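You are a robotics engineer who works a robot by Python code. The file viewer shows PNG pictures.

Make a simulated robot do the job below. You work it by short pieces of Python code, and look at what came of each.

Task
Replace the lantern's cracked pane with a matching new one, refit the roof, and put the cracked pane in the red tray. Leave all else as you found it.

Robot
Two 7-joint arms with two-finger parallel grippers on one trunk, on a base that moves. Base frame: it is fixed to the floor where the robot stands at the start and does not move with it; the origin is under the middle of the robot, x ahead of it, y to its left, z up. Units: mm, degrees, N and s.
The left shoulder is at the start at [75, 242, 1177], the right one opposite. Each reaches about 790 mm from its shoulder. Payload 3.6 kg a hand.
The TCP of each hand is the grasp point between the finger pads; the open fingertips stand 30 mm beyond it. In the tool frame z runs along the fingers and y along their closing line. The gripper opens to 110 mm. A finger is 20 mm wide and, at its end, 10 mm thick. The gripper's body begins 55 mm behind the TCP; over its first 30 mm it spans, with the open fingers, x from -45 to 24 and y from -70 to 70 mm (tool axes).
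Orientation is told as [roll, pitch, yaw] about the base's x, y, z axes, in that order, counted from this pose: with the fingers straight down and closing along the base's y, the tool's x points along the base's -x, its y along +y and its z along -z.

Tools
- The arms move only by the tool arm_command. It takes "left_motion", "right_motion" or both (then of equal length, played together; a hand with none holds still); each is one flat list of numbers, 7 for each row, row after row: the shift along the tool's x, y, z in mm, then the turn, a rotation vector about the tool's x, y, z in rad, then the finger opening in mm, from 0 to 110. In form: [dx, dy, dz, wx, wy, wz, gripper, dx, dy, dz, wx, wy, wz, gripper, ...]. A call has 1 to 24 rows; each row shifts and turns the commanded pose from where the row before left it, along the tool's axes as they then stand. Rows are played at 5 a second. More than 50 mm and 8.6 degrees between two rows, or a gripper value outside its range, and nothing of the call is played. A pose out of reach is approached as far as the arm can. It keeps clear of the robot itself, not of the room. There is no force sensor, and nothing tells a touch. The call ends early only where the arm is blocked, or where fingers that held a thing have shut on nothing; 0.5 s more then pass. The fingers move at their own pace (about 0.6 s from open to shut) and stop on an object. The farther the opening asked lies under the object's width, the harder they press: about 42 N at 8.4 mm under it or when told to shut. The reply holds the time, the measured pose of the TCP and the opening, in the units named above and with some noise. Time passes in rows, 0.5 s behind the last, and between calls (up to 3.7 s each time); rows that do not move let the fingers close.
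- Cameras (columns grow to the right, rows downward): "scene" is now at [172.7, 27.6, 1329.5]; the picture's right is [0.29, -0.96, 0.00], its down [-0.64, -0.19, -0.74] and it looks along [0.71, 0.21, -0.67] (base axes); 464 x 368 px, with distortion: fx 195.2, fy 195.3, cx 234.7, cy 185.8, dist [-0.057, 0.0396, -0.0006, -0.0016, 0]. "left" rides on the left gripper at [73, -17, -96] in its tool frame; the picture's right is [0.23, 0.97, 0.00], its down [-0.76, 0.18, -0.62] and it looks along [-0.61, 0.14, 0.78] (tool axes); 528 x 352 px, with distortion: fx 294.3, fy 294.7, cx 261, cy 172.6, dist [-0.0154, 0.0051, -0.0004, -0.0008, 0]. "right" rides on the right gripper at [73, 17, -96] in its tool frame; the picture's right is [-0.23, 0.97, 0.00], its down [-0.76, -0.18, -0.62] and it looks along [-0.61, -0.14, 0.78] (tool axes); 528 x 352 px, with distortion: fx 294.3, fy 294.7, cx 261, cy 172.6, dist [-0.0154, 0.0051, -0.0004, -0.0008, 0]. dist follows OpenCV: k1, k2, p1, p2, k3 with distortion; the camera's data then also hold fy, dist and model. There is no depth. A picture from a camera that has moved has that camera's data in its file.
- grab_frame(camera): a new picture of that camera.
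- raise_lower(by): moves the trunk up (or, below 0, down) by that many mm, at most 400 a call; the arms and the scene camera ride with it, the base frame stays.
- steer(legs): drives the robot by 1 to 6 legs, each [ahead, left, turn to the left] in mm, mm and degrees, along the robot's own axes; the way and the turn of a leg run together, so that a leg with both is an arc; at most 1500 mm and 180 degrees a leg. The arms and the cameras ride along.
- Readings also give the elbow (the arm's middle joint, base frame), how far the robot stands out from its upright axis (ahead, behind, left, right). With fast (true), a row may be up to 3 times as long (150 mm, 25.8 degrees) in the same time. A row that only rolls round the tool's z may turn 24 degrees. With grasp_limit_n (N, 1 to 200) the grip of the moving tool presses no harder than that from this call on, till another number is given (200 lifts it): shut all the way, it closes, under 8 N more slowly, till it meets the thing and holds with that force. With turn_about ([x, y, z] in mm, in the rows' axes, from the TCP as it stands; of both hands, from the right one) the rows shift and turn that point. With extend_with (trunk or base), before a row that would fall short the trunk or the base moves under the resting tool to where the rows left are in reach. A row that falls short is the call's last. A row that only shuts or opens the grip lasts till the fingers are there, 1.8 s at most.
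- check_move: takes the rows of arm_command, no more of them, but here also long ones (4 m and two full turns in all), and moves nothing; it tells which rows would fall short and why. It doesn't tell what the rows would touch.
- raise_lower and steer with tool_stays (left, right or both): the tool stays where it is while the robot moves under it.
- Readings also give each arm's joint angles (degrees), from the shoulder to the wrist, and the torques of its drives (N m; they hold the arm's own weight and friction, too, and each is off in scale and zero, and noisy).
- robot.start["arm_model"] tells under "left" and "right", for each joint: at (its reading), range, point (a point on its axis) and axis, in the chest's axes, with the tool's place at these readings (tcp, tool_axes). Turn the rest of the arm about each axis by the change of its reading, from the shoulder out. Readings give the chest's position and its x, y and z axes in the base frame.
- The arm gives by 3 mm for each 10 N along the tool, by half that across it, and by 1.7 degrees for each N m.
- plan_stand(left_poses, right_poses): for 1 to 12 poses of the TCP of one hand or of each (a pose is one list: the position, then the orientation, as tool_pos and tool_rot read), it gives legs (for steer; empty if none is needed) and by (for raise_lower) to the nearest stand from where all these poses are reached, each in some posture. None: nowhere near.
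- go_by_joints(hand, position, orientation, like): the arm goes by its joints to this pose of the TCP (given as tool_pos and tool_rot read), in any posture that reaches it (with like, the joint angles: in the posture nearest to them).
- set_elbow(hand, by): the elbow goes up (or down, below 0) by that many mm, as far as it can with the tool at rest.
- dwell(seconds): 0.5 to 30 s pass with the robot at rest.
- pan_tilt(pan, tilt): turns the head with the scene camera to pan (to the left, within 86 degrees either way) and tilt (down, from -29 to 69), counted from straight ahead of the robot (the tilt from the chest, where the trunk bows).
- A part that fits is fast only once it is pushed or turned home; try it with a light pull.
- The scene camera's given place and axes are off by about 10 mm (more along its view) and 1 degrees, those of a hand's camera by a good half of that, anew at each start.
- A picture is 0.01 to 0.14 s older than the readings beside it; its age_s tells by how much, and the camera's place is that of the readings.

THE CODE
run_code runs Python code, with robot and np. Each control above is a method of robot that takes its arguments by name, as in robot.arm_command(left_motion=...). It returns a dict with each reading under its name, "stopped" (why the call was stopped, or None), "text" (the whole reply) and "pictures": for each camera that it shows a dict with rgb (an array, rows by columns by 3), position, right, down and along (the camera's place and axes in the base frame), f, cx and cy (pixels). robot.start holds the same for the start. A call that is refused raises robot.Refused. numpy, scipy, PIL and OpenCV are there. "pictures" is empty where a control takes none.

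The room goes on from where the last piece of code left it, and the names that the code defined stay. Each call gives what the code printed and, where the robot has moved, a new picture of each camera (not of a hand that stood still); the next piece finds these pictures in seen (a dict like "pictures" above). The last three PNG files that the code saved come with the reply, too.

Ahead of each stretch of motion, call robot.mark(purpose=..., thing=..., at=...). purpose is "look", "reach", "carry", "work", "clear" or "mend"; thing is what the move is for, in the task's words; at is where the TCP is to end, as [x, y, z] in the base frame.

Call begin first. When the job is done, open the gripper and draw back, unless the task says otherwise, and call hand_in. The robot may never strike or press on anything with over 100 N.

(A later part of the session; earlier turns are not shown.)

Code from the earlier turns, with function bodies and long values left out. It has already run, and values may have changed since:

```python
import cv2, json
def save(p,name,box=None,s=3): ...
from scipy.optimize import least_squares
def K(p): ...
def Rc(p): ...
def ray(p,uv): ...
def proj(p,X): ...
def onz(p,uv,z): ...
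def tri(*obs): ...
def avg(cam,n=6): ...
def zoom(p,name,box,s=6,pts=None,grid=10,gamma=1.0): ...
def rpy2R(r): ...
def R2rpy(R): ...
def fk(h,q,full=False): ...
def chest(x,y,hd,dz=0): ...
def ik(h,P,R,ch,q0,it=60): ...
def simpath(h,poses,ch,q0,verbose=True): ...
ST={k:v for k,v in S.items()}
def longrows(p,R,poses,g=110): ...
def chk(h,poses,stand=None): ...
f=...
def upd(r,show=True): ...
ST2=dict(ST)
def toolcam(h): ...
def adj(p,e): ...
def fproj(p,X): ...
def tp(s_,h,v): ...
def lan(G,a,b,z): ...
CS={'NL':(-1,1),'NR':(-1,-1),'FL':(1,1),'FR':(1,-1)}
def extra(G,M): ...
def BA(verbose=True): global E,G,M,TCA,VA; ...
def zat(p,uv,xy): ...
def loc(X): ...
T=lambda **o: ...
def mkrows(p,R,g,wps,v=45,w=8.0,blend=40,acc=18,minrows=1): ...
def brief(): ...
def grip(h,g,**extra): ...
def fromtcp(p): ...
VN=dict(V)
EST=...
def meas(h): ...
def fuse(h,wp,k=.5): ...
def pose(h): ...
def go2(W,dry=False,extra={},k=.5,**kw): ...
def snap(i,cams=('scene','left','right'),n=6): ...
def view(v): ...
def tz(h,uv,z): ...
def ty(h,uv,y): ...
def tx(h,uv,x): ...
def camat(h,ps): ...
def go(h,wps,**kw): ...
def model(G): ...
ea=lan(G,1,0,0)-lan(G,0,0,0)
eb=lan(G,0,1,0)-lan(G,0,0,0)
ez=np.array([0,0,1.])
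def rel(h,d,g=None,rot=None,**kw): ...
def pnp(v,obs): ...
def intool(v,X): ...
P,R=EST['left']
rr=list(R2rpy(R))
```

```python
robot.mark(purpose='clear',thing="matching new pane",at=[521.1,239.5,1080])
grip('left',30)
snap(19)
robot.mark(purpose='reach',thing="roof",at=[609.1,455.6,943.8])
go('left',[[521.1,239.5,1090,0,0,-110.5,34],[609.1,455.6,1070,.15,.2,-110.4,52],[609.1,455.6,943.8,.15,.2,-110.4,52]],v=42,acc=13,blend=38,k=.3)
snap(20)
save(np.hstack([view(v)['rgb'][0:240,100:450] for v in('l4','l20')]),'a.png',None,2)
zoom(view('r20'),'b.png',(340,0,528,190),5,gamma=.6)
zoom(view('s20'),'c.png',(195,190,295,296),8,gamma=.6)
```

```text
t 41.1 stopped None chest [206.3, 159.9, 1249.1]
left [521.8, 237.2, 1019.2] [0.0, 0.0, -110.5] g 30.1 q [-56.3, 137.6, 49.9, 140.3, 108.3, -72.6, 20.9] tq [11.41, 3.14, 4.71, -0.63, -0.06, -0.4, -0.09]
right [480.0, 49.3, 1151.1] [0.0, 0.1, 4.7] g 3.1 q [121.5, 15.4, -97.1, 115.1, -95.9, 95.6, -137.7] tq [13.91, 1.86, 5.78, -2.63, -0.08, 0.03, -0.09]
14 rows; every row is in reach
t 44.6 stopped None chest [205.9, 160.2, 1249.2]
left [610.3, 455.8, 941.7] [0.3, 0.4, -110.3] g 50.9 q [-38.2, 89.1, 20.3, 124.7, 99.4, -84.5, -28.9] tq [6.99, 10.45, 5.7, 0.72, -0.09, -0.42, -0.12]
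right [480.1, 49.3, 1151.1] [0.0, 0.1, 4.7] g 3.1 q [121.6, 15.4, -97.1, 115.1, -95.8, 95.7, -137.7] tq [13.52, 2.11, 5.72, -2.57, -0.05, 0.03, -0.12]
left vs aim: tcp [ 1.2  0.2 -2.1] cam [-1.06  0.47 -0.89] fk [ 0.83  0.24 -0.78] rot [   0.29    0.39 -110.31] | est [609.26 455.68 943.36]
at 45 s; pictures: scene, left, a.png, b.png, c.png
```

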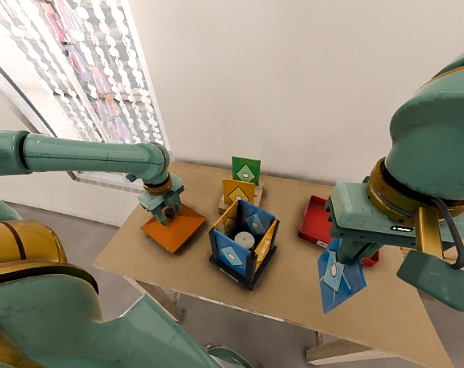

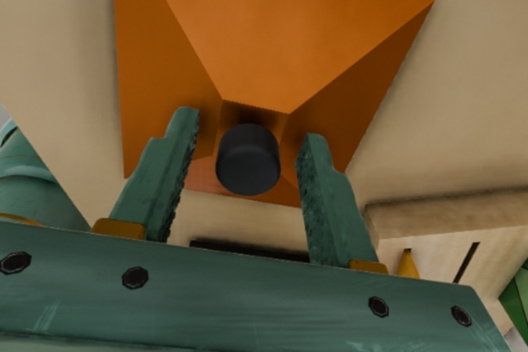

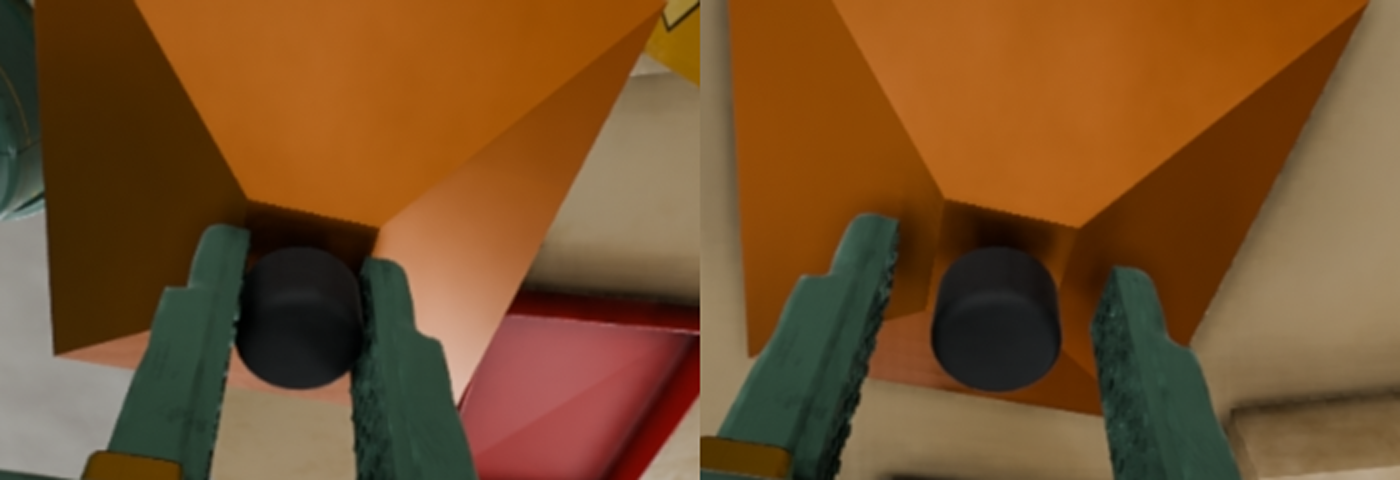

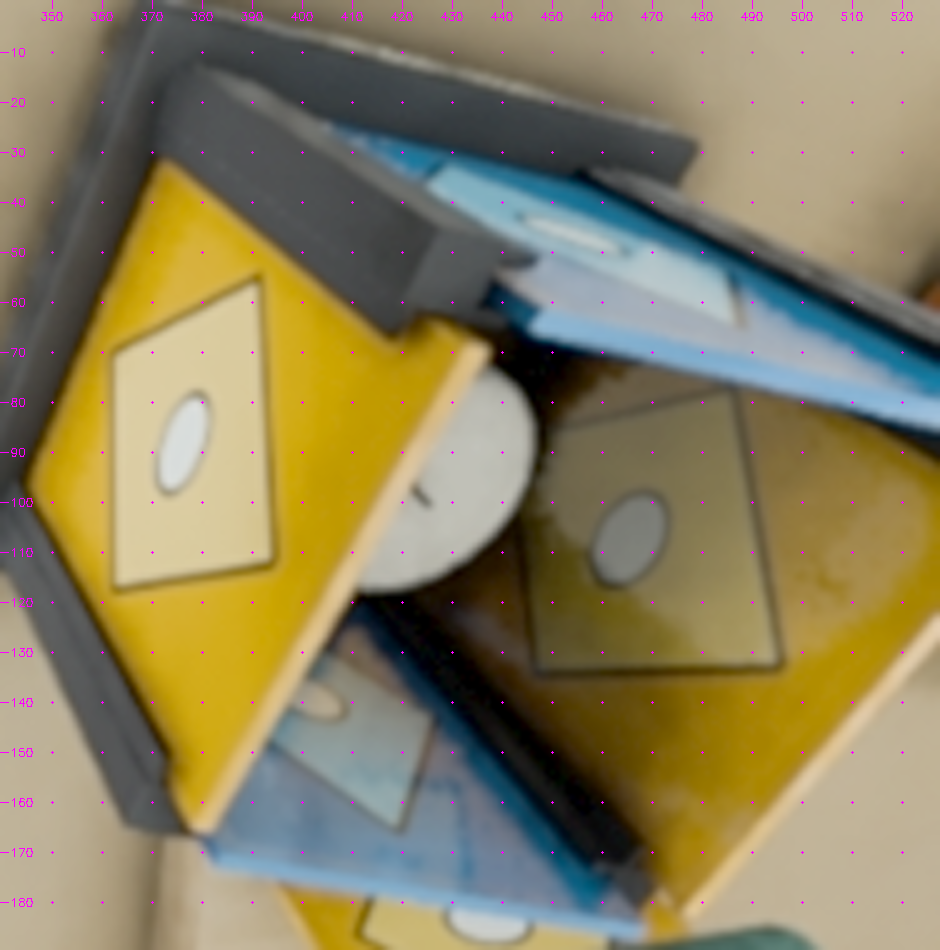

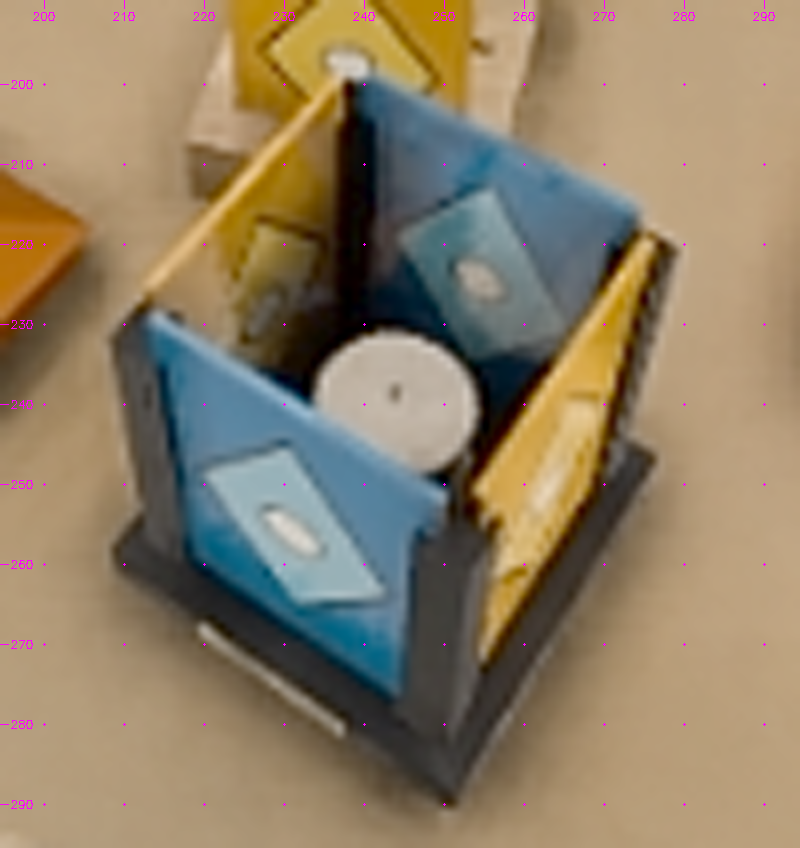

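```python
robot.mark(purpose='reach',thing="roof",at=[609.1,455.6,943.8])
grip('left',0,grasp_limit_n=200)
if 24<ST['left_grip_width']<30:
    robot.mark(purpose='carry',thing="roof",at=[572.2,221,1090])
    go('left',[[609.2,455.7,1150,.2,.2,-110.4,0],[572.2,220.8,1158,.25,.3,-110.4,0],[572.2,220.8,1121,.25,.3,-110.4,0]],v=38,acc=11,blend=45,k=.3)
snap(21)
save(np.hstack([view(v)['rgb'][0:240,100:450] for v in('l5','l21')]),'a.png',None,2)
zoom(view('r21'),'b.png',(340,0,528,210),5,gamma=.6)
save(np.hstack([view(v)['rgb'][180:300,190:300] for v in('s5','s21')]),'c.png',None,6)
```

```text
t 45.8 stopped None chest [205.6, 160.3, 1249.2]
left [608.8, 455.4, 942.4] [0.3, 0.4, -110.3] g 27.0 q [-38.1, 89.1, 20.3, 124.8, 99.6, -84.7, -28.9] tq [7.24, 9.71, 5.67, 0.67, -0.34, -0.33, -0.18]
right [479.8, 49.5, 1151.2] [0.0, 0.1, 4.7] g 3.1 q [121.6, 15.4, -97.1, 115.1, -95.8, 95.7, -137.7] tq [13.72, 1.59, 5.74, -2.52, -0.08, 0.03, -0.1]
16 rows; every row is in reach
t 49.5 stopped None chest [205.8, 160.3, 1249.7]
left [573.6, 220.1, 1123.2] [0.1, 0.3, -110.2] g 27.0 q [-46.5, 135.8, 60.2, 127.9, 135.8, -87.5, 9.2] tq [12.06, 3.26, 6.23, -3.46, -0.1, -0.4, -0.11]
right [480.1, 49.4, 1151.1] [0.0, 0.1, 4.7] g 3.1 q [121.5, 15.4, -97.1, 115.1, -95.9, 95.6, -137.7] tq [13.54, 1.92, 5.65, -2.51, -0.09, 0.02, -0.09]
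left vs aim: tcp [ 1.4 -0.7  2.2] cam [-0.14 -0.76  1.04] fk [ 0.52 -1.02  1.25] rot [   0.16    0.32 -110.25] | est [ 572.44  220.56 1121.5 ]
at 49 s; pictures: scene, left, a.png, b.png, c.png
```

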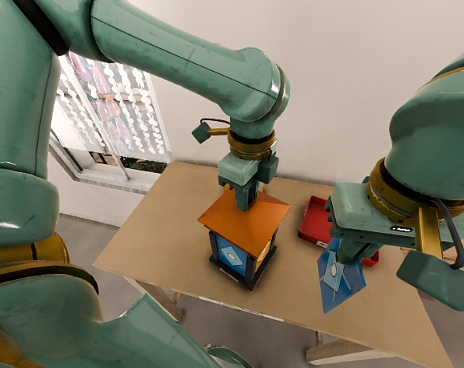

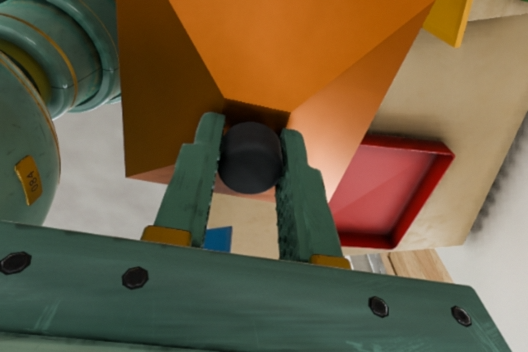

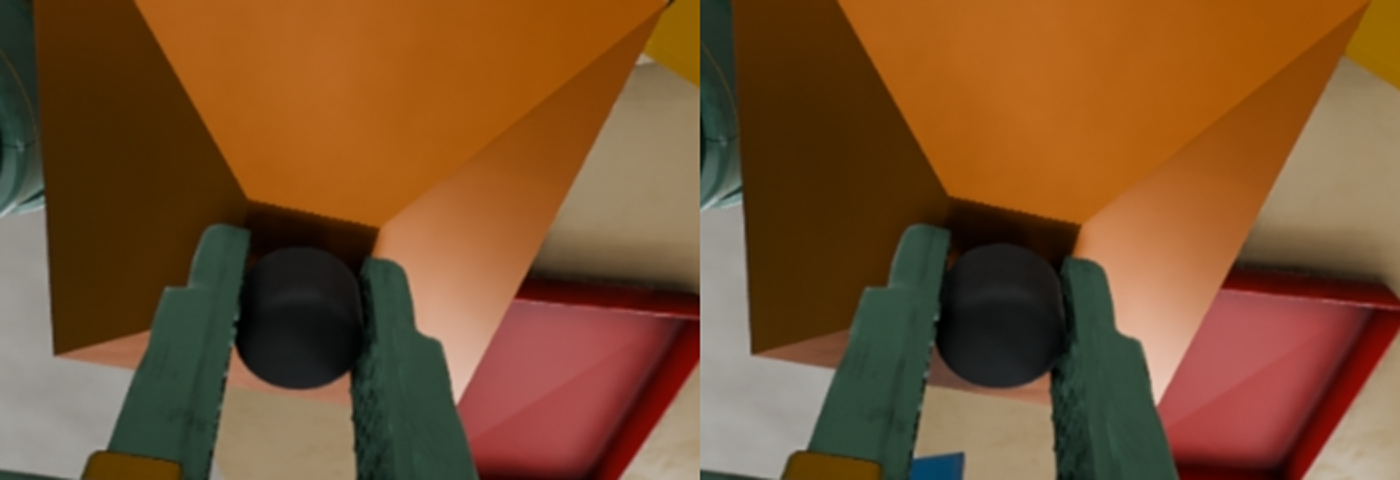

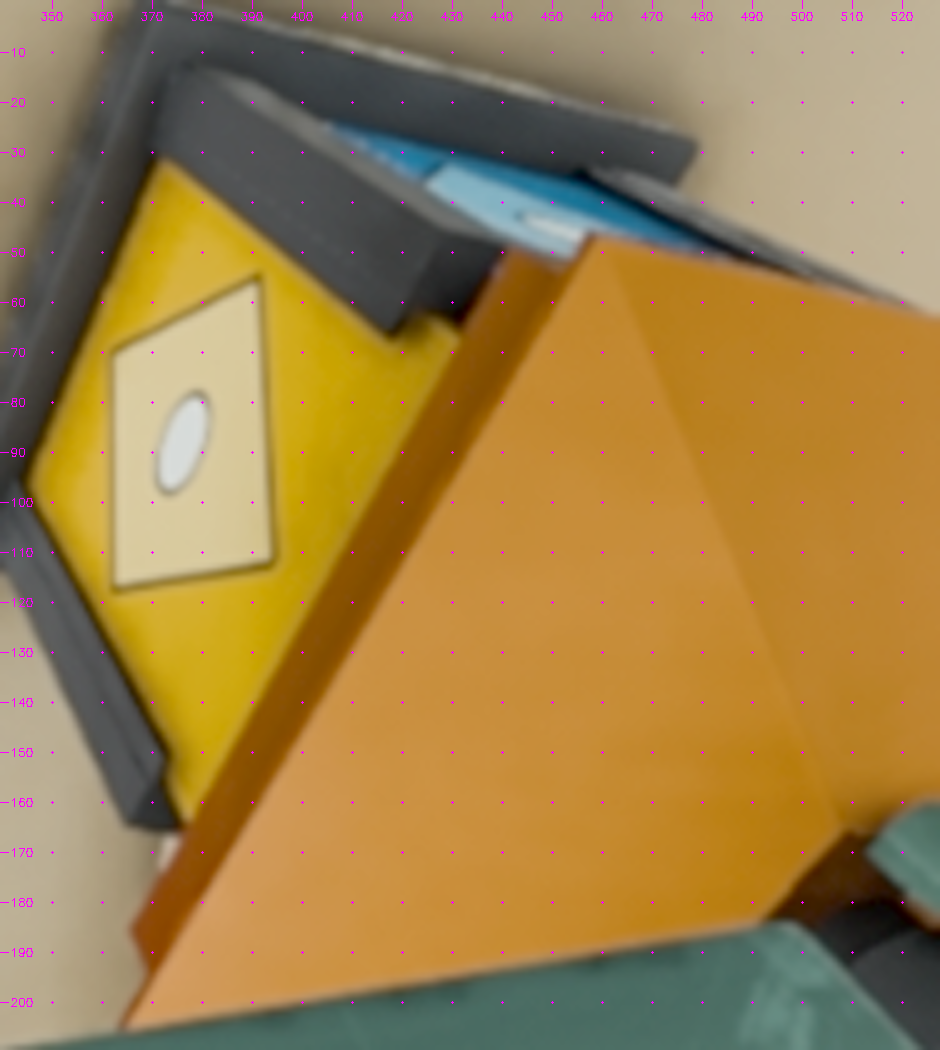

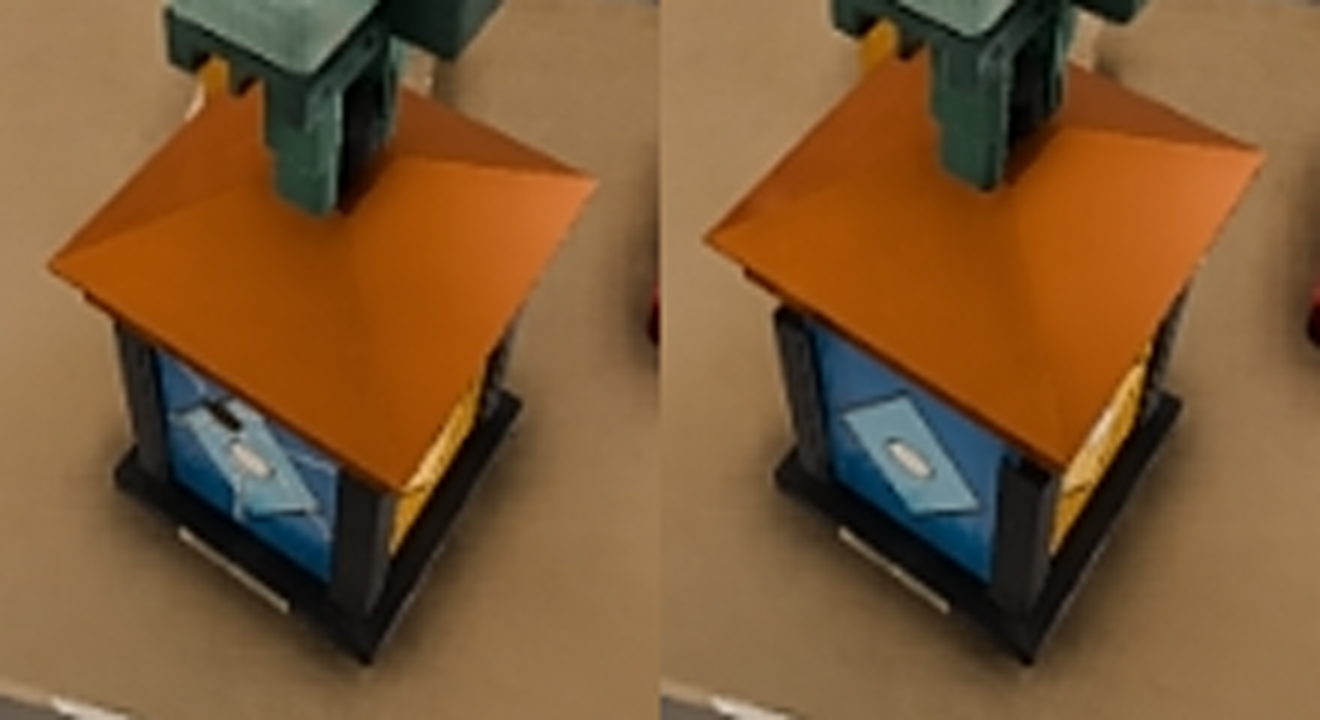

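```python
pr=VA['r15'];ps=VA['s2']
obs=[(pr,(-73.7,-73.7,1022.2),(459.7,46.3)),(pr,(73.7,-73.7,1022.2),(364,205.8)),(pr,(-66.5,-66.5,995),(441.3,49.3)),(pr,(66.5,-66.5,995),(365.3,185.5)),(pr,(-16,-16,1054),(508,165.5)),
(ps,(-73.7,73.7,1022.2),(196.7,219.3)),(ps,(-73.7,-73.7,1022.2),(256.3,257.3)),(ps,(73.7,-73.7,1022.2),(290.8,205.2))]
def rs(x):
    g=dict(G);c=lan(G,x[0],x[1],0);g['cx'],g['cy']=c[:2];g['yaw']+=x[3]
    return np.concatenate([(fproj(p,lan(g,a,b,z+x[2]))[0]-u)/(.6 if p is pr else .35) for p,(a,b,z),u in obs])
so=least_squares(rs,[0,0,30,0]);print(so.x,so.fun.round(1))
zoom(view('r21'),'a.png',(415,30,485,85),14,gamma=.6,grid=5)
zoom(view('r21'),'b.png',(350,150,400,215),14,gamma=.6,grid=5)
```

```text
[ 1.37  1.78 32.84 -0.11] [ 0.2  0.5 -1.4  4.9  1.8 -2.   0.  -0.8 -2.1 -3.3 -0.1 -1.1  1.  -1.2 -2.  -0.7]
at 49 s; pictures: a.png, b.png
```

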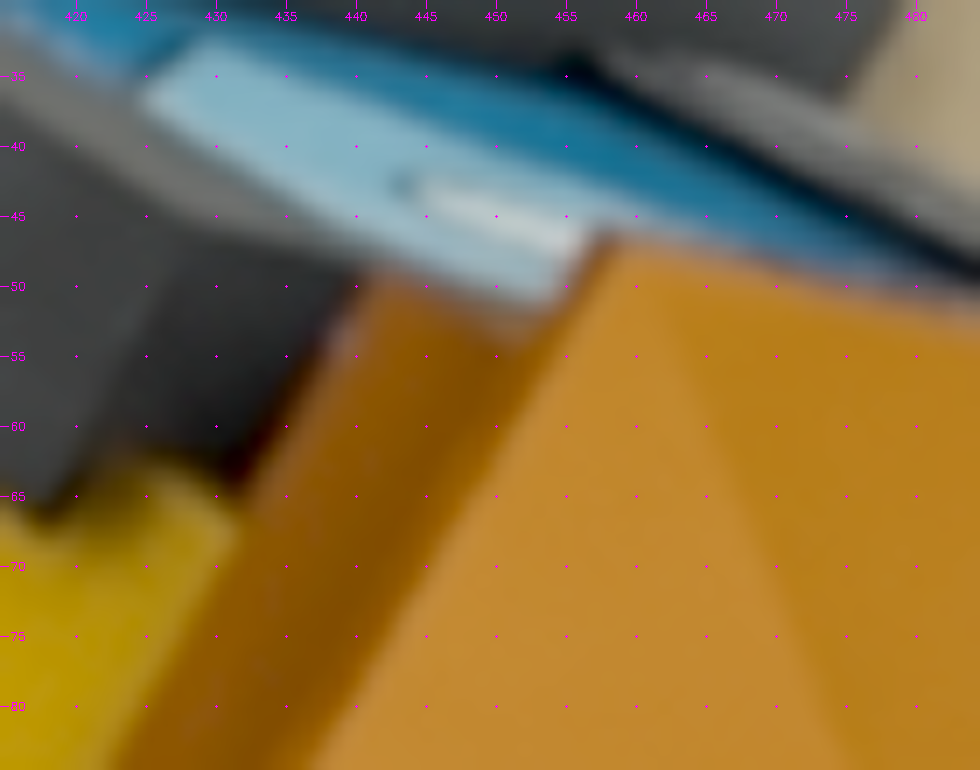

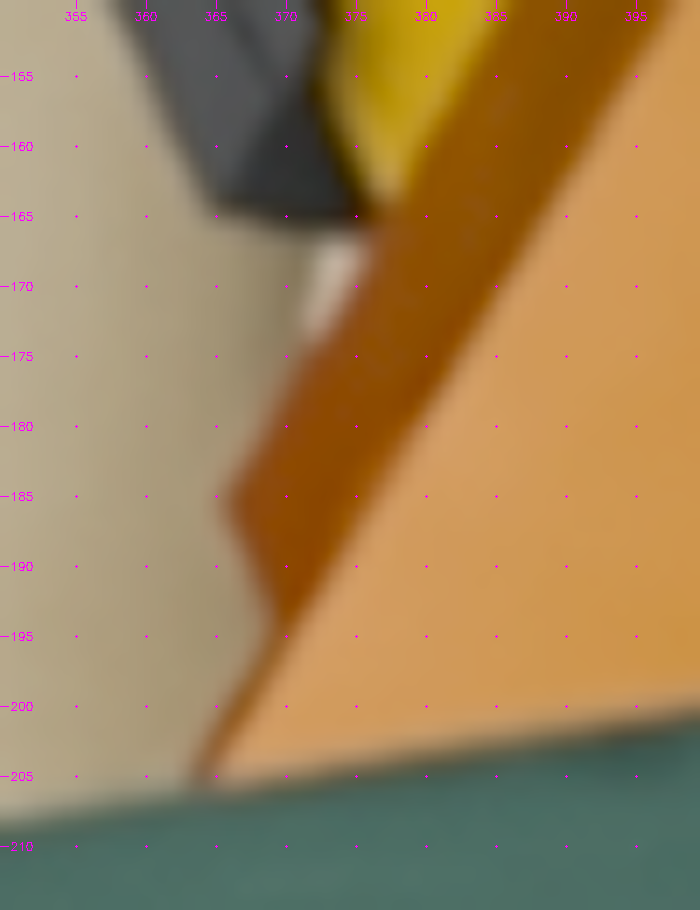

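```python
from scipy.ndimage import map_coordinates
sk1=loc(T(l1=(19.5,100.8),r1=(435,85),r0=(475,120))[0]);sk2=loc(T(l1=(152.5,161.5),l0=(132,207),s0=(175.2,173),s1=(184,186))[0]);print(sk1,sk2)
def shift(a,b,box):
    A,B=[cv2.cvtColor(view(v)['rgb'],cv2.COLOR_RGB2GRAY)[box[1]:box[3],box[0]:box[2]].astype(np.float32) for v in(a,b)]
    return cv2.findTransformECC(A,B,np.eye(2,3,dtype=np.float32),cv2.MOTION_TRANSLATION,(3,100,1e-6),None,1)[1][:,2]
def roofpts(v,dz):
    im=view(v)['rgb'].astype(float);ch=(im[...,0]-im[...,2]*1.0-0.4*im[...,1]);sh=shift('s2',v,(215,272,275,305));out=[]
    cs=[(-73.7,73.7),(-73.7,-73.7),(73.7,-73.7),(73.7,73.7)]
    for i,(t0,t1) in zip(range(4),[(.05,.95),(.6,.95),(.05,.35),(.7,.95)]):
        A,B=fproj(ps,np.array([lan(G,*cs[i],1022.2+dz),lan(G,*cs[(i+1)%4],1022.2+dz)]));d=(B-A)/np.linalg.norm(B-A);n=np.array([-d[1],d[0]]);offs=[]
        for t in np.linspace(t0,t1,25):
            s=np.linspace(-2.5,2.5,51);q=A+t*(B-A)+sh+s[:,None]*n;pf=map_coordinates(ch,[q[:,1],q[:,0]],order=3);g=np.maximum(-np.gradient(pf),0)**2;offs.append((g*s).sum()/g.sum())
        X=lan(G,*(np.array(cs[i])+(t0+t1)/2*(np.array(cs[(i+1)%4])-cs[i])),1022.2+dz)
        out.append([np.mean(offs)]+[(fproj(ps,X+e)-fproj(ps,X))[0]@n for e in(ea,eb,ez)])
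    return np.array(out),sh
o2,_=roofpts('s2',0)
for v,dz in(('s4',0),('s5',17.8),('s21',31.5)):
    o,sh=roofpts(v,dz);print(v,sh,o[:,0]-o2[:,0],np.linalg.lstsq(o[:,1:3],o[:,0]-o2[:,0],rcond=None)[0],np.linalg.lstsq(o[:,1:],o[:,0]-o2[:,0],rcond=None)[0])
print('r shift',shift('r15','r21',(345,5,420,125)))
for dz in(30.5,31.5,32.5):
    print(dz,[loc(onz(pr,u,z+dz))[:2] for u,z in[((441.2,48.3),sk1[2]),((365,185.5),sk1[2]),((460,46.3),1022.2)]])
```

```text
[-65.66 -66.52 995.41] [-66.45  65.55 996.04]
s4 [-0.12 -0.03] [-0.13 -0.08  0.05  0.27] [0.23 0.4 ] [-0.08  0.2   0.6 ]
s5 [-0.19 -0.09] [ 0.23 -0.12  0.01  0.39] [-0.31  0.57] [-1.17  0.05  1.55]
s21 [-0.04  0.02] [-0.45 -0.35  0.59  0.77] [1.22 1.24] [-0.2   0.38  2.48]
r shift [-0.2  -0.36]
30.5 [array([-64.67, -64.12]), array([ 69.88, -63.66]), array([-72.34, -70.16])]
31.5 [array([-64.82, -64.77]), array([ 69.12, -64.3 ]), array([-72.47, -70.86])]
32.5 [array([-64.97, -65.41]), array([ 68.36, -64.94]), array([-72.61, -71.56])]
at 49 s; pictures: none, as the robot has not moved
```

```python
P,R=EST['left'];Q=P-1.2*ea-1.0*eb
robot.mark(purpose='work',thing="roof",at=[float(Q[0]),float(Q[1]),1088.7])
go('left',[list(Q-9*ez)+[.22,.3,-110.52,0],list(Q-32.8*ez)+[.22,.3,-110.52,0]],v=7,acc=3,k=.2,blend=3)
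snap(22)
save(np.hstack([view(v)['rgb'][0:240,100:450] for v in('l21','l22')]),'a.png',None,2)
zoom(view('r22'),'b.png',(340,0,528,210),5,gamma=.6,pts=fproj(pr,np.array([M['rNR'],M['rFR'],lan(G,*sk1),lan(G,66,-66,995.7)])))
save(np.hstack([view(v)['rgb'][180:300,190:300] for v in('s4','s22')]),'c.png',None,6)
o,sh=roofpts('s22',0);print(sh,o[:,0]-o2[:,0],np.linalg.lstsq(o[:,1:],o[:,0]-o2[:,0],rcond=None)[0])
```

```text
7 rows; every row is in reach
t 51.7 stopped None chest [207.1, 158.7, 1251.7]
left [571.4, 219.3, 1089.4] [0.2, 0.3, -110.2] g 27.0 q [-51.2, 135.7, 59.0, 129.6, 128.5, -84.2, 10.6] tq [11.68, 2.19, 5.3, -2.73, -0.12, -0.83, -0.17]
right [480.2, 49.1, 1151.0] [0.0, 0.1, 4.7] g 3.1 q [121.5, 15.4, -97.1, 115.1, -95.9, 95.6, -137.7] tq [13.59, 1.71, 5.63, -2.54, -0.06, 0.04, -0.1]
left vs aim: tcp [ 0.43 -0.74  0.7 ] cam [-2.07 -0.15  1.44] fk [ 0.94 -0.7   2.93] rot [   0.23    0.28 -110.24] | est [ 570.95  219.92 1088.99]
[-0.09 -0.  ] [ 0.3  -0.35 -0.28  0.36] [-0.72  0.85 -0.01]
at 52 s; pictures: scene, left, a.png, b.png, c.png
```

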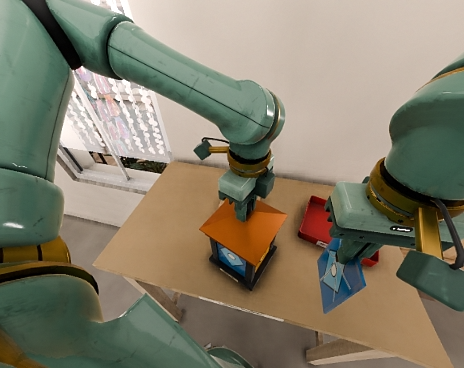

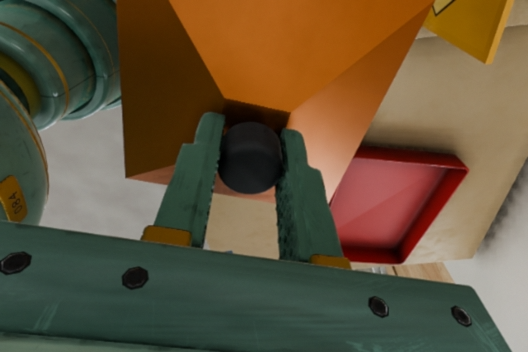

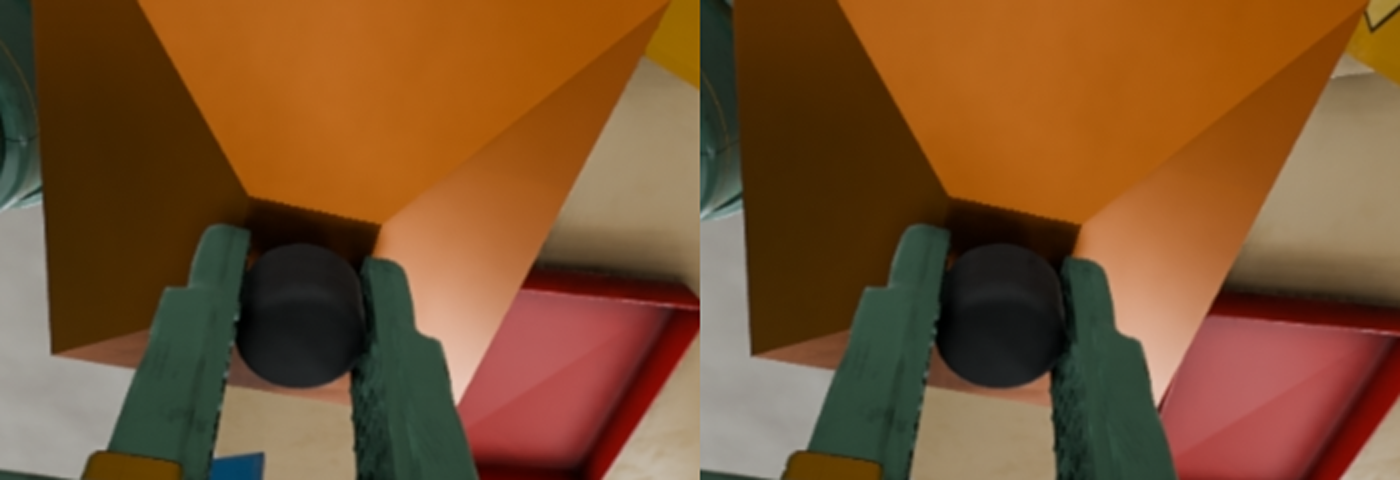

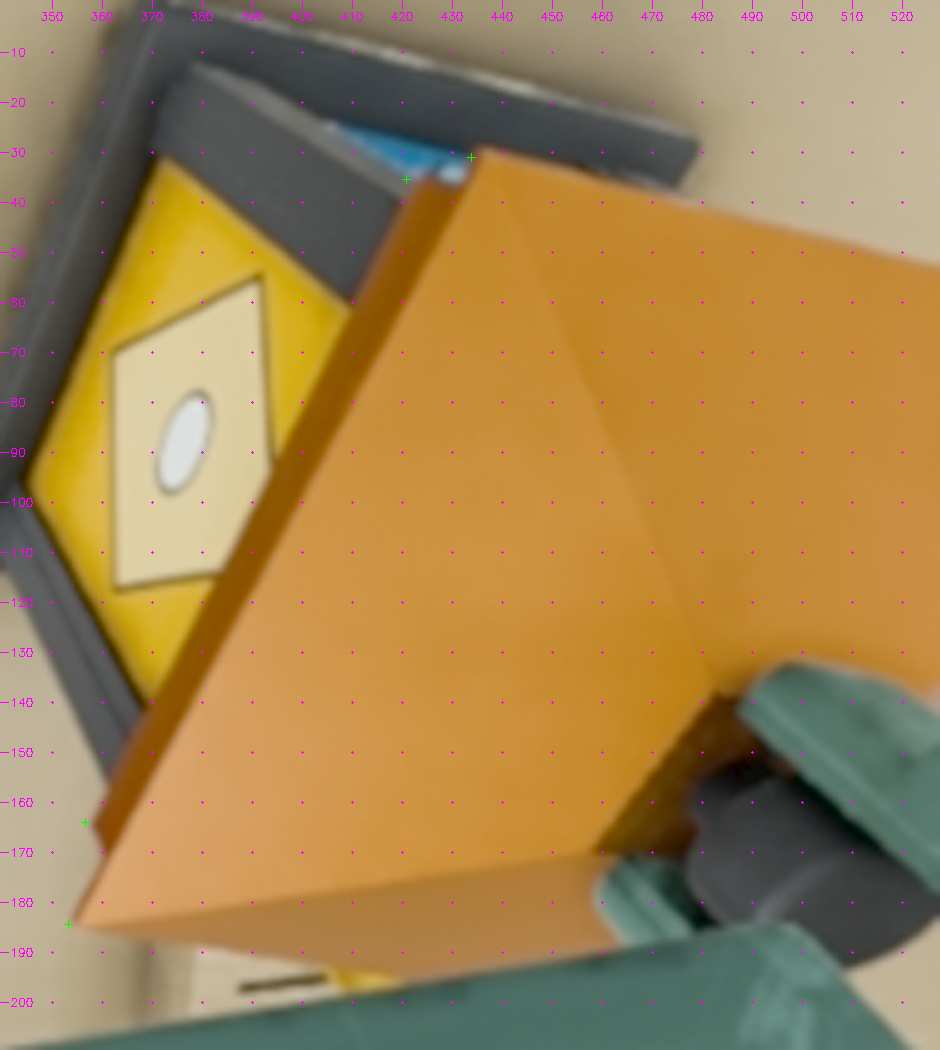

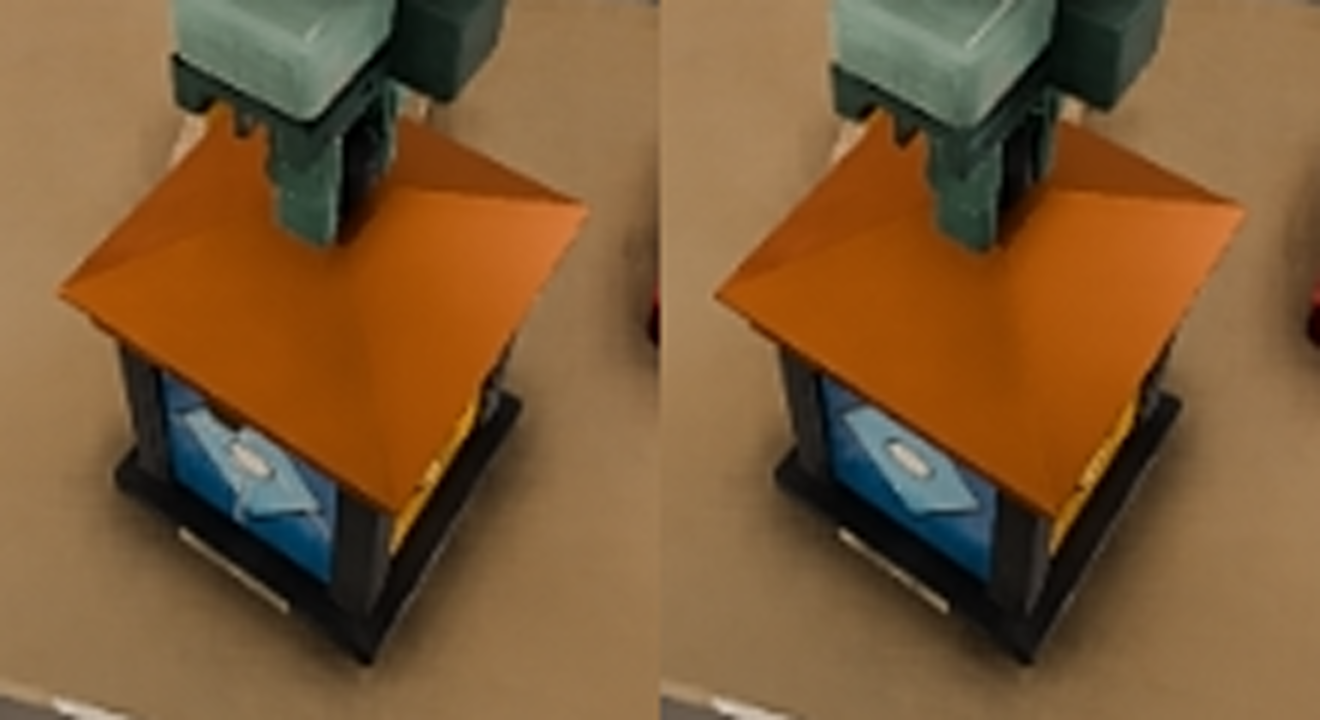

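```python
robot.mark(purpose='clear',thing="roof",at=[600,400,1165])
grip('left',56)
P,R=EST['left']
go('left',[[P[0],P[1],1160,0,0,-110.4,60],[600,400,1165,0,0,-110.4,60]],v=42,acc=14,blend=25)
snap(23)
o,sh=roofpts('s23',0);print(sh,o[:,0]-o2[:,0],np.linalg.lstsq(o[:,1:],o[:,0]-o2[:,0],rcond=None)[0])
zoom(view('r23'),'a.png',(340,0,528,210),4,gamma=.6,pts=fproj(pr,np.array([M['rNR'],M['rFR'],lan(G,*sk1),lan(G,66,-66,995.7)])))
zoom(view('r2'),'b.png',(165,65,345,210),6,gamma=.6)
zoom(view('l15'),'c.png',(320,110,480,240),6,gamma=.6)
```

```text
t 52.7 stopped None chest [206.9, 159.1, 1251.7]
left [571.3, 221.6, 1089.4] [0.2, 0.2, -110.9] g 56.1 q [-51.3, 135.5, 59.0, 129.6, 128.4, -84.3, 10.0] tq [11.39, 3.66, 5.58, -2.43, -0.15, -0.32, -0.11]
right [480.0, 49.5, 1151.1] [0.0, 0.1, 4.7] g 3.1 q [121.5, 15.4, -97.1, 115.1, -95.9, 95.6, -137.7] tq [13.7, 1.67, 5.68, -2.51, -0.08, 0.03, -0.1]
9 rows; every row is in reach
t 54.9 stopped None chest [205.9, 160.1, 1249.7]
left [600.0, 399.4, 1164.3] [0.3, 0.0, -110.4] g 60.3 q [-24.3, 98.8, 49.3, 129.4, 151.1, -123.7, -0.7] tq [7.6, 11.32, 5.31, -2.93, -0.08, -0.26, -0.12]
right [479.9, 49.5, 1151.2] [0.0, 0.1, 4.7] g 3.1 q [121.7, 15.4, -97.0, 115.1, -95.8, 95.7, -137.7] tq [14.01, 1.21, 5.66, -2.48, -0.08, 0.05, -0.09]
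left vs aim: tcp [ 0.  -0.6 -0.7] cam [-2.89  0.94  0.1 ] fk [-2.5   0.57  0.84] rot [   0.25    0.07 -110.43] | est [ 599.33  400.04 1164.94]
[-0.02  0.01] [ 0.2  -0.3  -0.03  0.55] [-1.09  0.53  1.45]
at 55 s; pictures: scene, left, a.png, b.png, c.png
```

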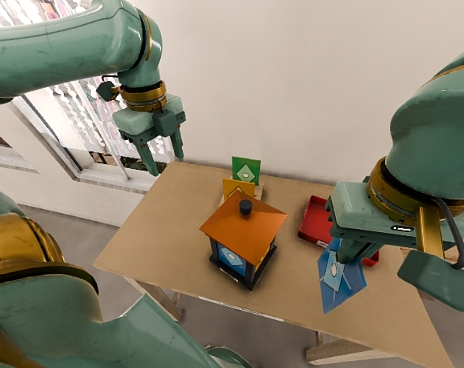

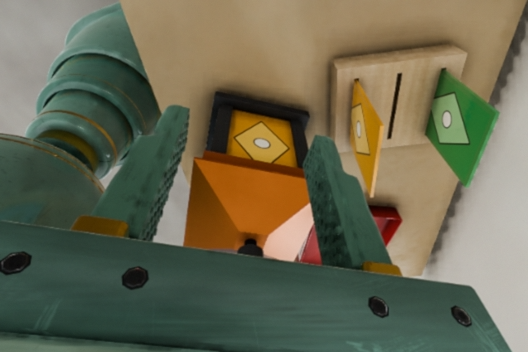

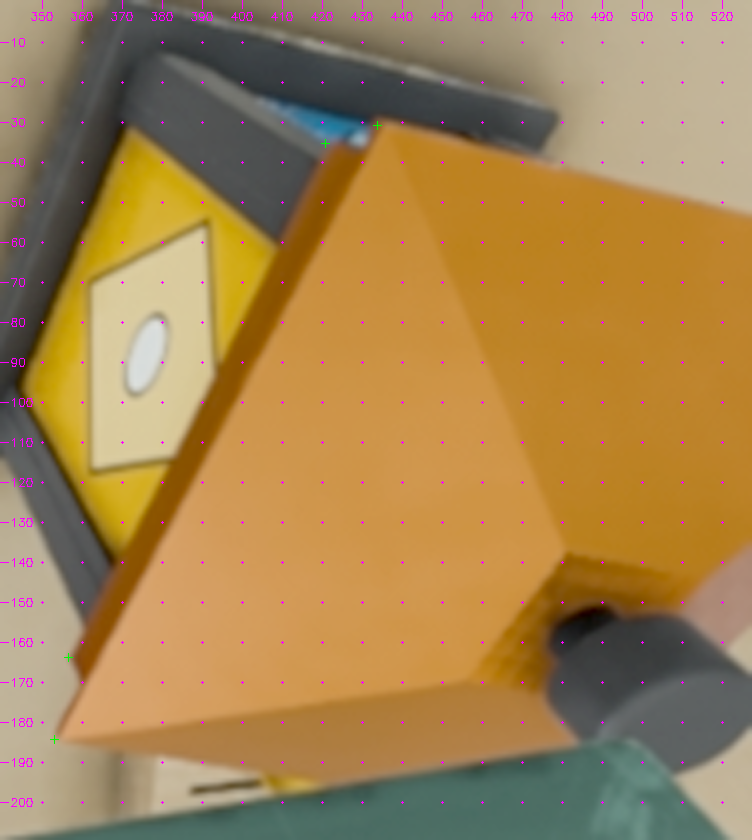

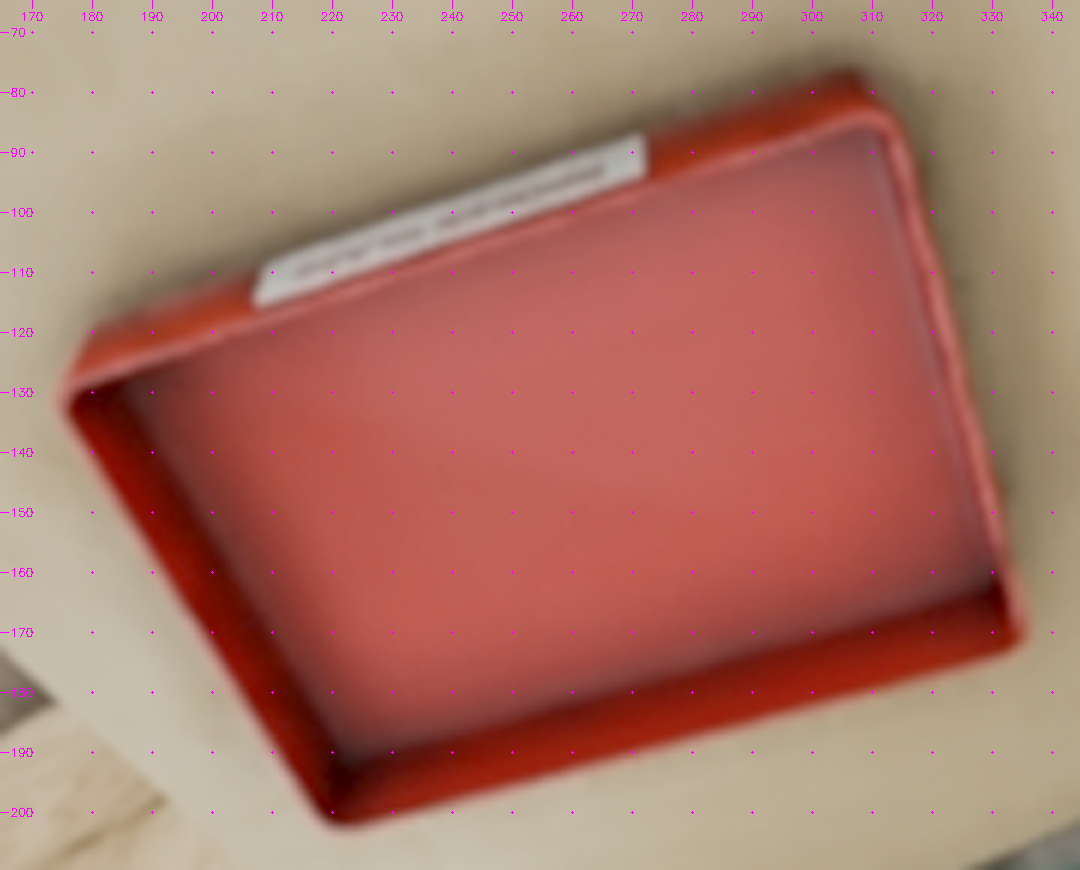

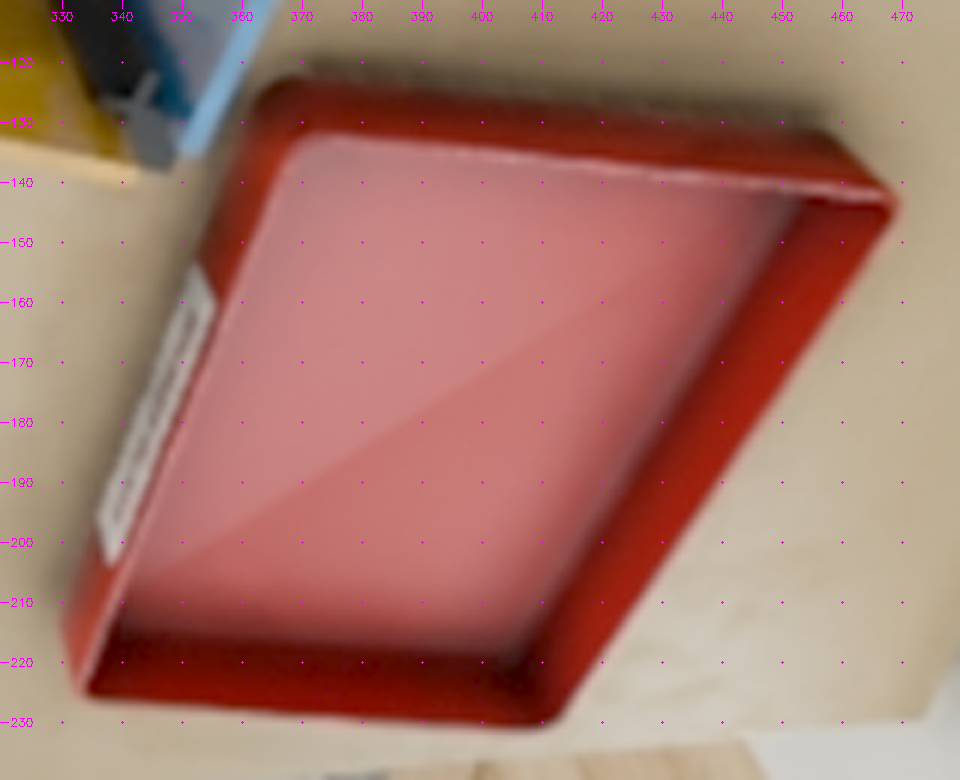

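```python
TR={}
for k,o in dict(NR=dict(r2=(174.5,130.3),l15=(332.5,226),s2=(378,262)),NL=dict(r2=(313,82.3),l15=(369,131),s2=(298.5,230.5)),FL=dict(r2=(335,172),l15=(470,142.5),s2=(311,194.7)),FR=dict(r2=(219,204),l15=(411.5,231.5),s2=(378,217)),floor=dict(r2=(223,194),l15=(405,220.5),s2=(372.5,222))).items():
    TR[k],e=T(**o);print(k,TR[k],e)
tc=np.mean([TR[k] for k in CS],0);tl=(TR['NL']+TR['FL']-TR['NR']-TR['FR'])/2;tw=(TR['FL']+TR['FR']-TR['NL']-TR['NR'])/2
print(tc,np.linalg.norm(tl),np.linalg.norm(tw),np.degrees(np.arctan2(tw[1],tw[0])),np.degrees(np.arctan2(-tl[0],tl[1])))
print([tx('left',u,9.5) for u in[(316,135),(333,140),(345,171),(357,178),(366,208),(392,264)]])
s_=VA['s2'];Pr,Rr_=np.array(ST2['right_tool_pos']),rpy2R(ST2['right_tool_rot'])
def sx(uv,x):
    o,d=ray(s_,uv);o=Rr_.T@(o-Pr);d=Rr_.T@d;return o+d*(x-o[0])/d[0]
print([sx(u,10) for u in[(303.5,191.5),(306.5,181),(305,179.5),(311.3,160),(311.5,155),(384,224.5),(393,216),(397.5,216),(416,197.5),(420,197.5),(425,193),(430.5,185)]])
print([sx(u,22) for u in[(321.5,160),(408,190),(420,177),(438,160),(327,146)]])
print(tz('right',(221.5,42.5),1.7))
```

```text
NR [ 624.71 -139.64  881.92] [array([-0.1,  0. ]), array([0.2, 0.2]), array([-0.2,  0.1])]
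NL [673.36  71.38 882.32] [array([ 0.7, -0.5]), array([0.5, 0.2]), array([0.3, 0.3])]
FL [832.99  31.77 883.02] [array([ 1.1, -0.1]), array([0.3, 0.1]), array([0.5, 0.4])]
FR [ 784.93 -178.55  881.78] [array([ 1. , -0.2]), array([0.5, 0.6]), array([0.3, 0.5])]
floor [ 781.59 -171.9   858.2 ] [array([ 0. , -1.5]), array([1.4, 0.8]), array([0.2, 0.2])]
[729.   -53.76 882.26] 216.1540350198559 164.67204129316582 -13.79268942071883 -12.927669209722103
[array([ 9.5 , 30.65, 29.53]), array([ 9.5 , 39.24, 28.18]), array([ 9.5 , 39.56,  3.97]), array([ 9.5 , 44.15,  0.61]), array([  9.5 ,  42.75, -17.1 ]), array([  9.5 ,  44.21, -40.79])]
[array([10.  , 64.3 , 29.26]), array([10.  , 65.24,  3.99]), array([10.  , 68.36,  2.14]), array([ 10.  ,  68.48, -39.03]), array([ 10.  ,  70.48, -47.67]), array([ 10.  , -64.34,  27.16]), array([ 10.  , -65.22,   4.8 ]), array([ 10.  , -69.24,   1.73]), array([ 10.  , -69.28, -37.86]), array([ 10.  , -72.31, -39.77]), array([ 10.  , -72.53, -48.23]), array([ 10.  , -70.49, -60.91])]
[array([ 22.  ,  53.14, -53.14]), array([ 22.  , -53.37, -52.76]), array([ 22.  , -53.36, -74.12]), array([ 22.  , -54.55, -98.53]), array([ 22.  ,  52.74, -76.85])]
[47.34 -0.15  1.7 ]
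at 55 s; pictures: none, as the robot has not moved
```

```python
FZ=855.;tyaw=-13.3
def ax(y): return np.array([np.cos(np.radians(y)),np.sin(np.radians(y)),0]),np.array([-np.sin(np.radians(y)),np.cos(np.radians(y)),0])
tf,tu=ax(tyaw);TC0=np.array([tc[0],tc[1],FZ])
def trl(X): d=np.atleast_2d(X)-TC0;return np.c_[d@tf,d@tu,d[:,2]]
YW=-21.;pf_,pu=ax(YW)
piv=TC0-8*tf+16*tu+75*pu
print('pivot corners',trl([piv+48.5*pf_,piv-48.5*pf_,piv-150*pu+48.5*pf_,piv-150*pu-48.5*pf_]))
def lay(th,phi,zc,g):
    R=rpy2R([90-phi,0,YW]);Ept=piv+150*(-np.cos(np.radians(th))*pu+np.sin(np.radians(th))*ez)
    return list(Ept-R@[0,-max(g,4)/2,zc])+[90-phi,0,YW,g]
def clear(ps):
    w=max(ps[6],4)/2;R=rpy2R(ps[3:6]);prof=[(30,w+10),(3,w+10),(2,w+14),(-39,w+14),(-39,w+17.5),(-62,w+17.5),(-53,max(54,w+17.5)),(-100,56),(-200,56)];pts=[]
    for a,b in zip(prof[:-1],prof[1:]):
        for t in np.linspace(0,1,20):
            z,y=np.array(a)*(1-t)+np.array(b)*t
            for x in((-10,10) if z>-53 else(-45,-10,10,24)):pts.append(np.array(ps[:3])+R@[x,-y,z])
    q=trl(pts);return 'floor %.1f rim %.1f'%(q[:,2].min(),np.hypot(np.maximum(np.abs(q[:,1]+106)-2,0),np.maximum(q[:,2]-27.5,0)).min())
A=lay(30,30,1.7,0);steps=[A,lay(25,31,3,28),lay(18,36,7,34),lay(12,42,11,36),lay(8.3,47,15,36)]
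B=np.array(steps[-1]);B[:3]+=-14*pu;B[3]-=3;steps.append(list(B))
for s_ in steps:print(np.round(s_,1),clear(s_))
A1=np.array(A);A1[2]+=90
print(chk('right',[list(A1)]+steps))
simpath('right',[list(np.round(s_[:6])) for s_ in [A1]+steps],(np.array(ST['chest position']),np.array(ST['chest axes']).T),ST['right_joint angles'])
```

```text
pivot corners [[ 50.11  83.83   0.  ]
 [-46.01  96.82   0.  ]
 [ 30.01 -64.82   0.  ]
 [-66.11 -51.83   0.  ]]
[705.1 -88.  932.6  60.    0.  -21.    0. ] floor 52.2 rim 29.8
[704.7 -88.9 931.9  59.    0.  -21.   28. ] floor 40.9 rim 30.5
[702.2 -95.5 919.2  54.    0.  -21.   34. ] floor 24.7 rim 26.0
[700.6 -99.7 906.9  48.    0.  -21.   36. ] floor 11.0 rim 20.8
[ 699.6 -102.2  899.9   43.     0.   -21.    36. ] floor 3.9 rim 15.8
[ 694.6 -115.2  899.9   40.     0.   -21.    36. ] floor 3.9 rim 6.2
right hand would fall short: row 1, 2, 3, 4, 5, 6, 7 (row 1: joint 7 at its end (1 is at the shoulder); short by 37.0 mm and 8.0 degrees; another posture of the arm reaches the last pose; with extend_with the robot looks for a place from which the rows are in reach)
right [np.float64(705.0), np.float64(-88.0), np.float64(1023.0), np.float64(60.0), np.float64(0.0), np.float64(-21.0)] q [  69.   25.  -63.   61.  -84.   75. -171.] e 44.7 el [ 358. -266. 1129.]
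right [np.float64(705.0), np.float64(-88.0), np.float64(933.0), np.float64(60.0), np.float64(0.0), np.float64(-21.0)] q [  61.   17.  -57.   46.  -89.   78. -171.] e 94.1 el [ 363. -228. 1089.]
right [np.float64(705.0), np.float64(-89.0), np.float64(932.0), np.float64(59.0), np.float64(0.0), np.float64(-21.0)] q [  62.   17.  -57.   46.  -90.   78. -171.] e 91.6 el [ 363. -228. 1090.]
right [np.float64(702.0), np.float64(-95.0), np.float64(919.0), np.float64(54.0), np.float64(0.0), np.float64(-21.0)] q [  63.   18.  -61.   47.  -91.   76. -171.] e 82.3 el [ 364. -231. 1095.]
right [np.float64(701.0), np.float64(-100.0), np.float64(907.0), np.float64(48.0), np.float64(0.0), np.float64(-21.0)] q [  65.   18.  -67.   47.  -92.   74. -171.] e 69.7 el [ 369. -233. 1104.]
right [np.float64(700.0), np.float64(-102.0), np.float64(900.0), np.float64(43.0), np.float64(0.0), np.float64(-21.0)] q [  68.   18.  -73.   47.  -91.   72. -171.] e 55.9 el [ 374. -234. 1113.]
right [np.float64(695.0), np.float64(-115.0), np.float64(900.0), np.float64(40.0), np.float64(0.0), np.float64(-21.0)] q [  70.   20.  -77.   49.  -91.   72. -171.] e 49.6 el [ 372. -243. 1122.]
at 55 s; pictures: scene
```

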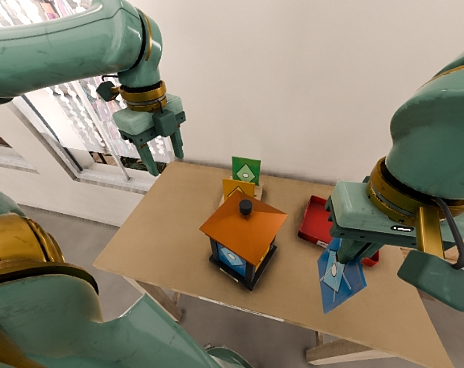

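```python
chn=(np.array(ST['chest position']),np.array(ST['chest axes']).T)
def plan(yw,ph0,side=0,lead=97):
    global YW,pf_,pu,piv
    YW=yw;pf_,pu=ax(YW);d=np.radians(abs(yw-tyaw));piv=TC0+side*tf+(lead-75*np.cos(d)-48.5*np.sin(d))*tu+75*pu
    st=[lay(ph0,ph0,1.7,0),lay(ph0-6,ph0+1,3,28),lay((ph0+8)/2,(ph0+47)/2,8,34),lay(8.3,47,15,36)]
    B=np.array(st[-1]);B[:3]+=-14*pu;B[3]-=3;A1=np.array(st[0]);A1[2]+=70
    return [list(A1)]+st+[list(B)]
for yw,side in((-21,-8),(-26,-3),(-31,0)):
    for ph in(30,38,45,50):
        st=plan(yw,ph,side);print(yw,ph,f(chk('right',st)),'|',chk('right',st).split(';')[1:2])
for yw in(-13.3,-21):
    st=plan(yw,30,-8);fl=[s_[:3]+list(R2rpy(rpy2R(s_[3:6])@np.diag([-1,-1,1])))+[s_[6]] for s_ in st]
    print('flip',yw,chk('right',[[590,-40,1120,0,0,-100]]+fl))
st=plan(-26,38,-3);rng=np.random.default_rng(0)
for s_ in(st[1],st[4]):
  sol=[]
  for i in range(25):
    q,e,el=ik('right',s_[:3],rpy2R(s_[3:6]),chn,np.array([100,20,-100,50,-90,70,-150])+rng.normal(0,25,7))
    if e<1: sol.append(np.r_[q,el])
  sol=np.array(sol);print(sol[np.argsort(sol[:,6])][::3].round() if len(sol) else None)
```

```text
-21 30 row 1, 2, 3, 4, 5, 6 (row 1: joint 7 at its end (1 | [' short by 45.0 mm and 10.0 degrees']
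-21 38 row 1, 2, 3, 4, 5, 6 (row 1: joint 7 at its end (1 | [' short by 13.0 mm and 2.0 degrees']
-21 45 row 2, 3, 4, 5, 6 (row 2: joint 7 at its end (1 is | [' short by 30.0 mm and 0.0 degrees']
-21 50 row 4, 5, 6 (row 4: joint 7 at its end (1 is at th | [' short by 24.0 mm and 2.0 degrees']
-26 30 row 1, 2, 3, 4, 5, 6 (row 1: joint 7 at its end (1 | [' short by 19.0 mm and 4.0 degrees']
-26 38 row 2, 3, 4, 5, 6 (row 2: joint 7 at its end (1 is | [' short by 31.0 mm and 0.0 degrees']
-26 45 row 5, 6 (row 5: joint 7 at its end (1 is at the s | [' short by 23.0 mm and 1.0 degrees']
-26 50 row 5, 6 (row 5: joint 7 at its end (1 is at the s | [' short by 23.0 mm and 1.0 degrees']
-31 30 row 2, 3 (row 2: joint 7 at its end (1 is at the s | [' short by 44.0 mm and 0.0 degrees']
-31 38 OK | []
-31 45 OK | []
-31 50 OK | []
flip -13.3 every row is in reach
flip -21 every row is in reach
None
None
at 55 s; pictures: scene
```

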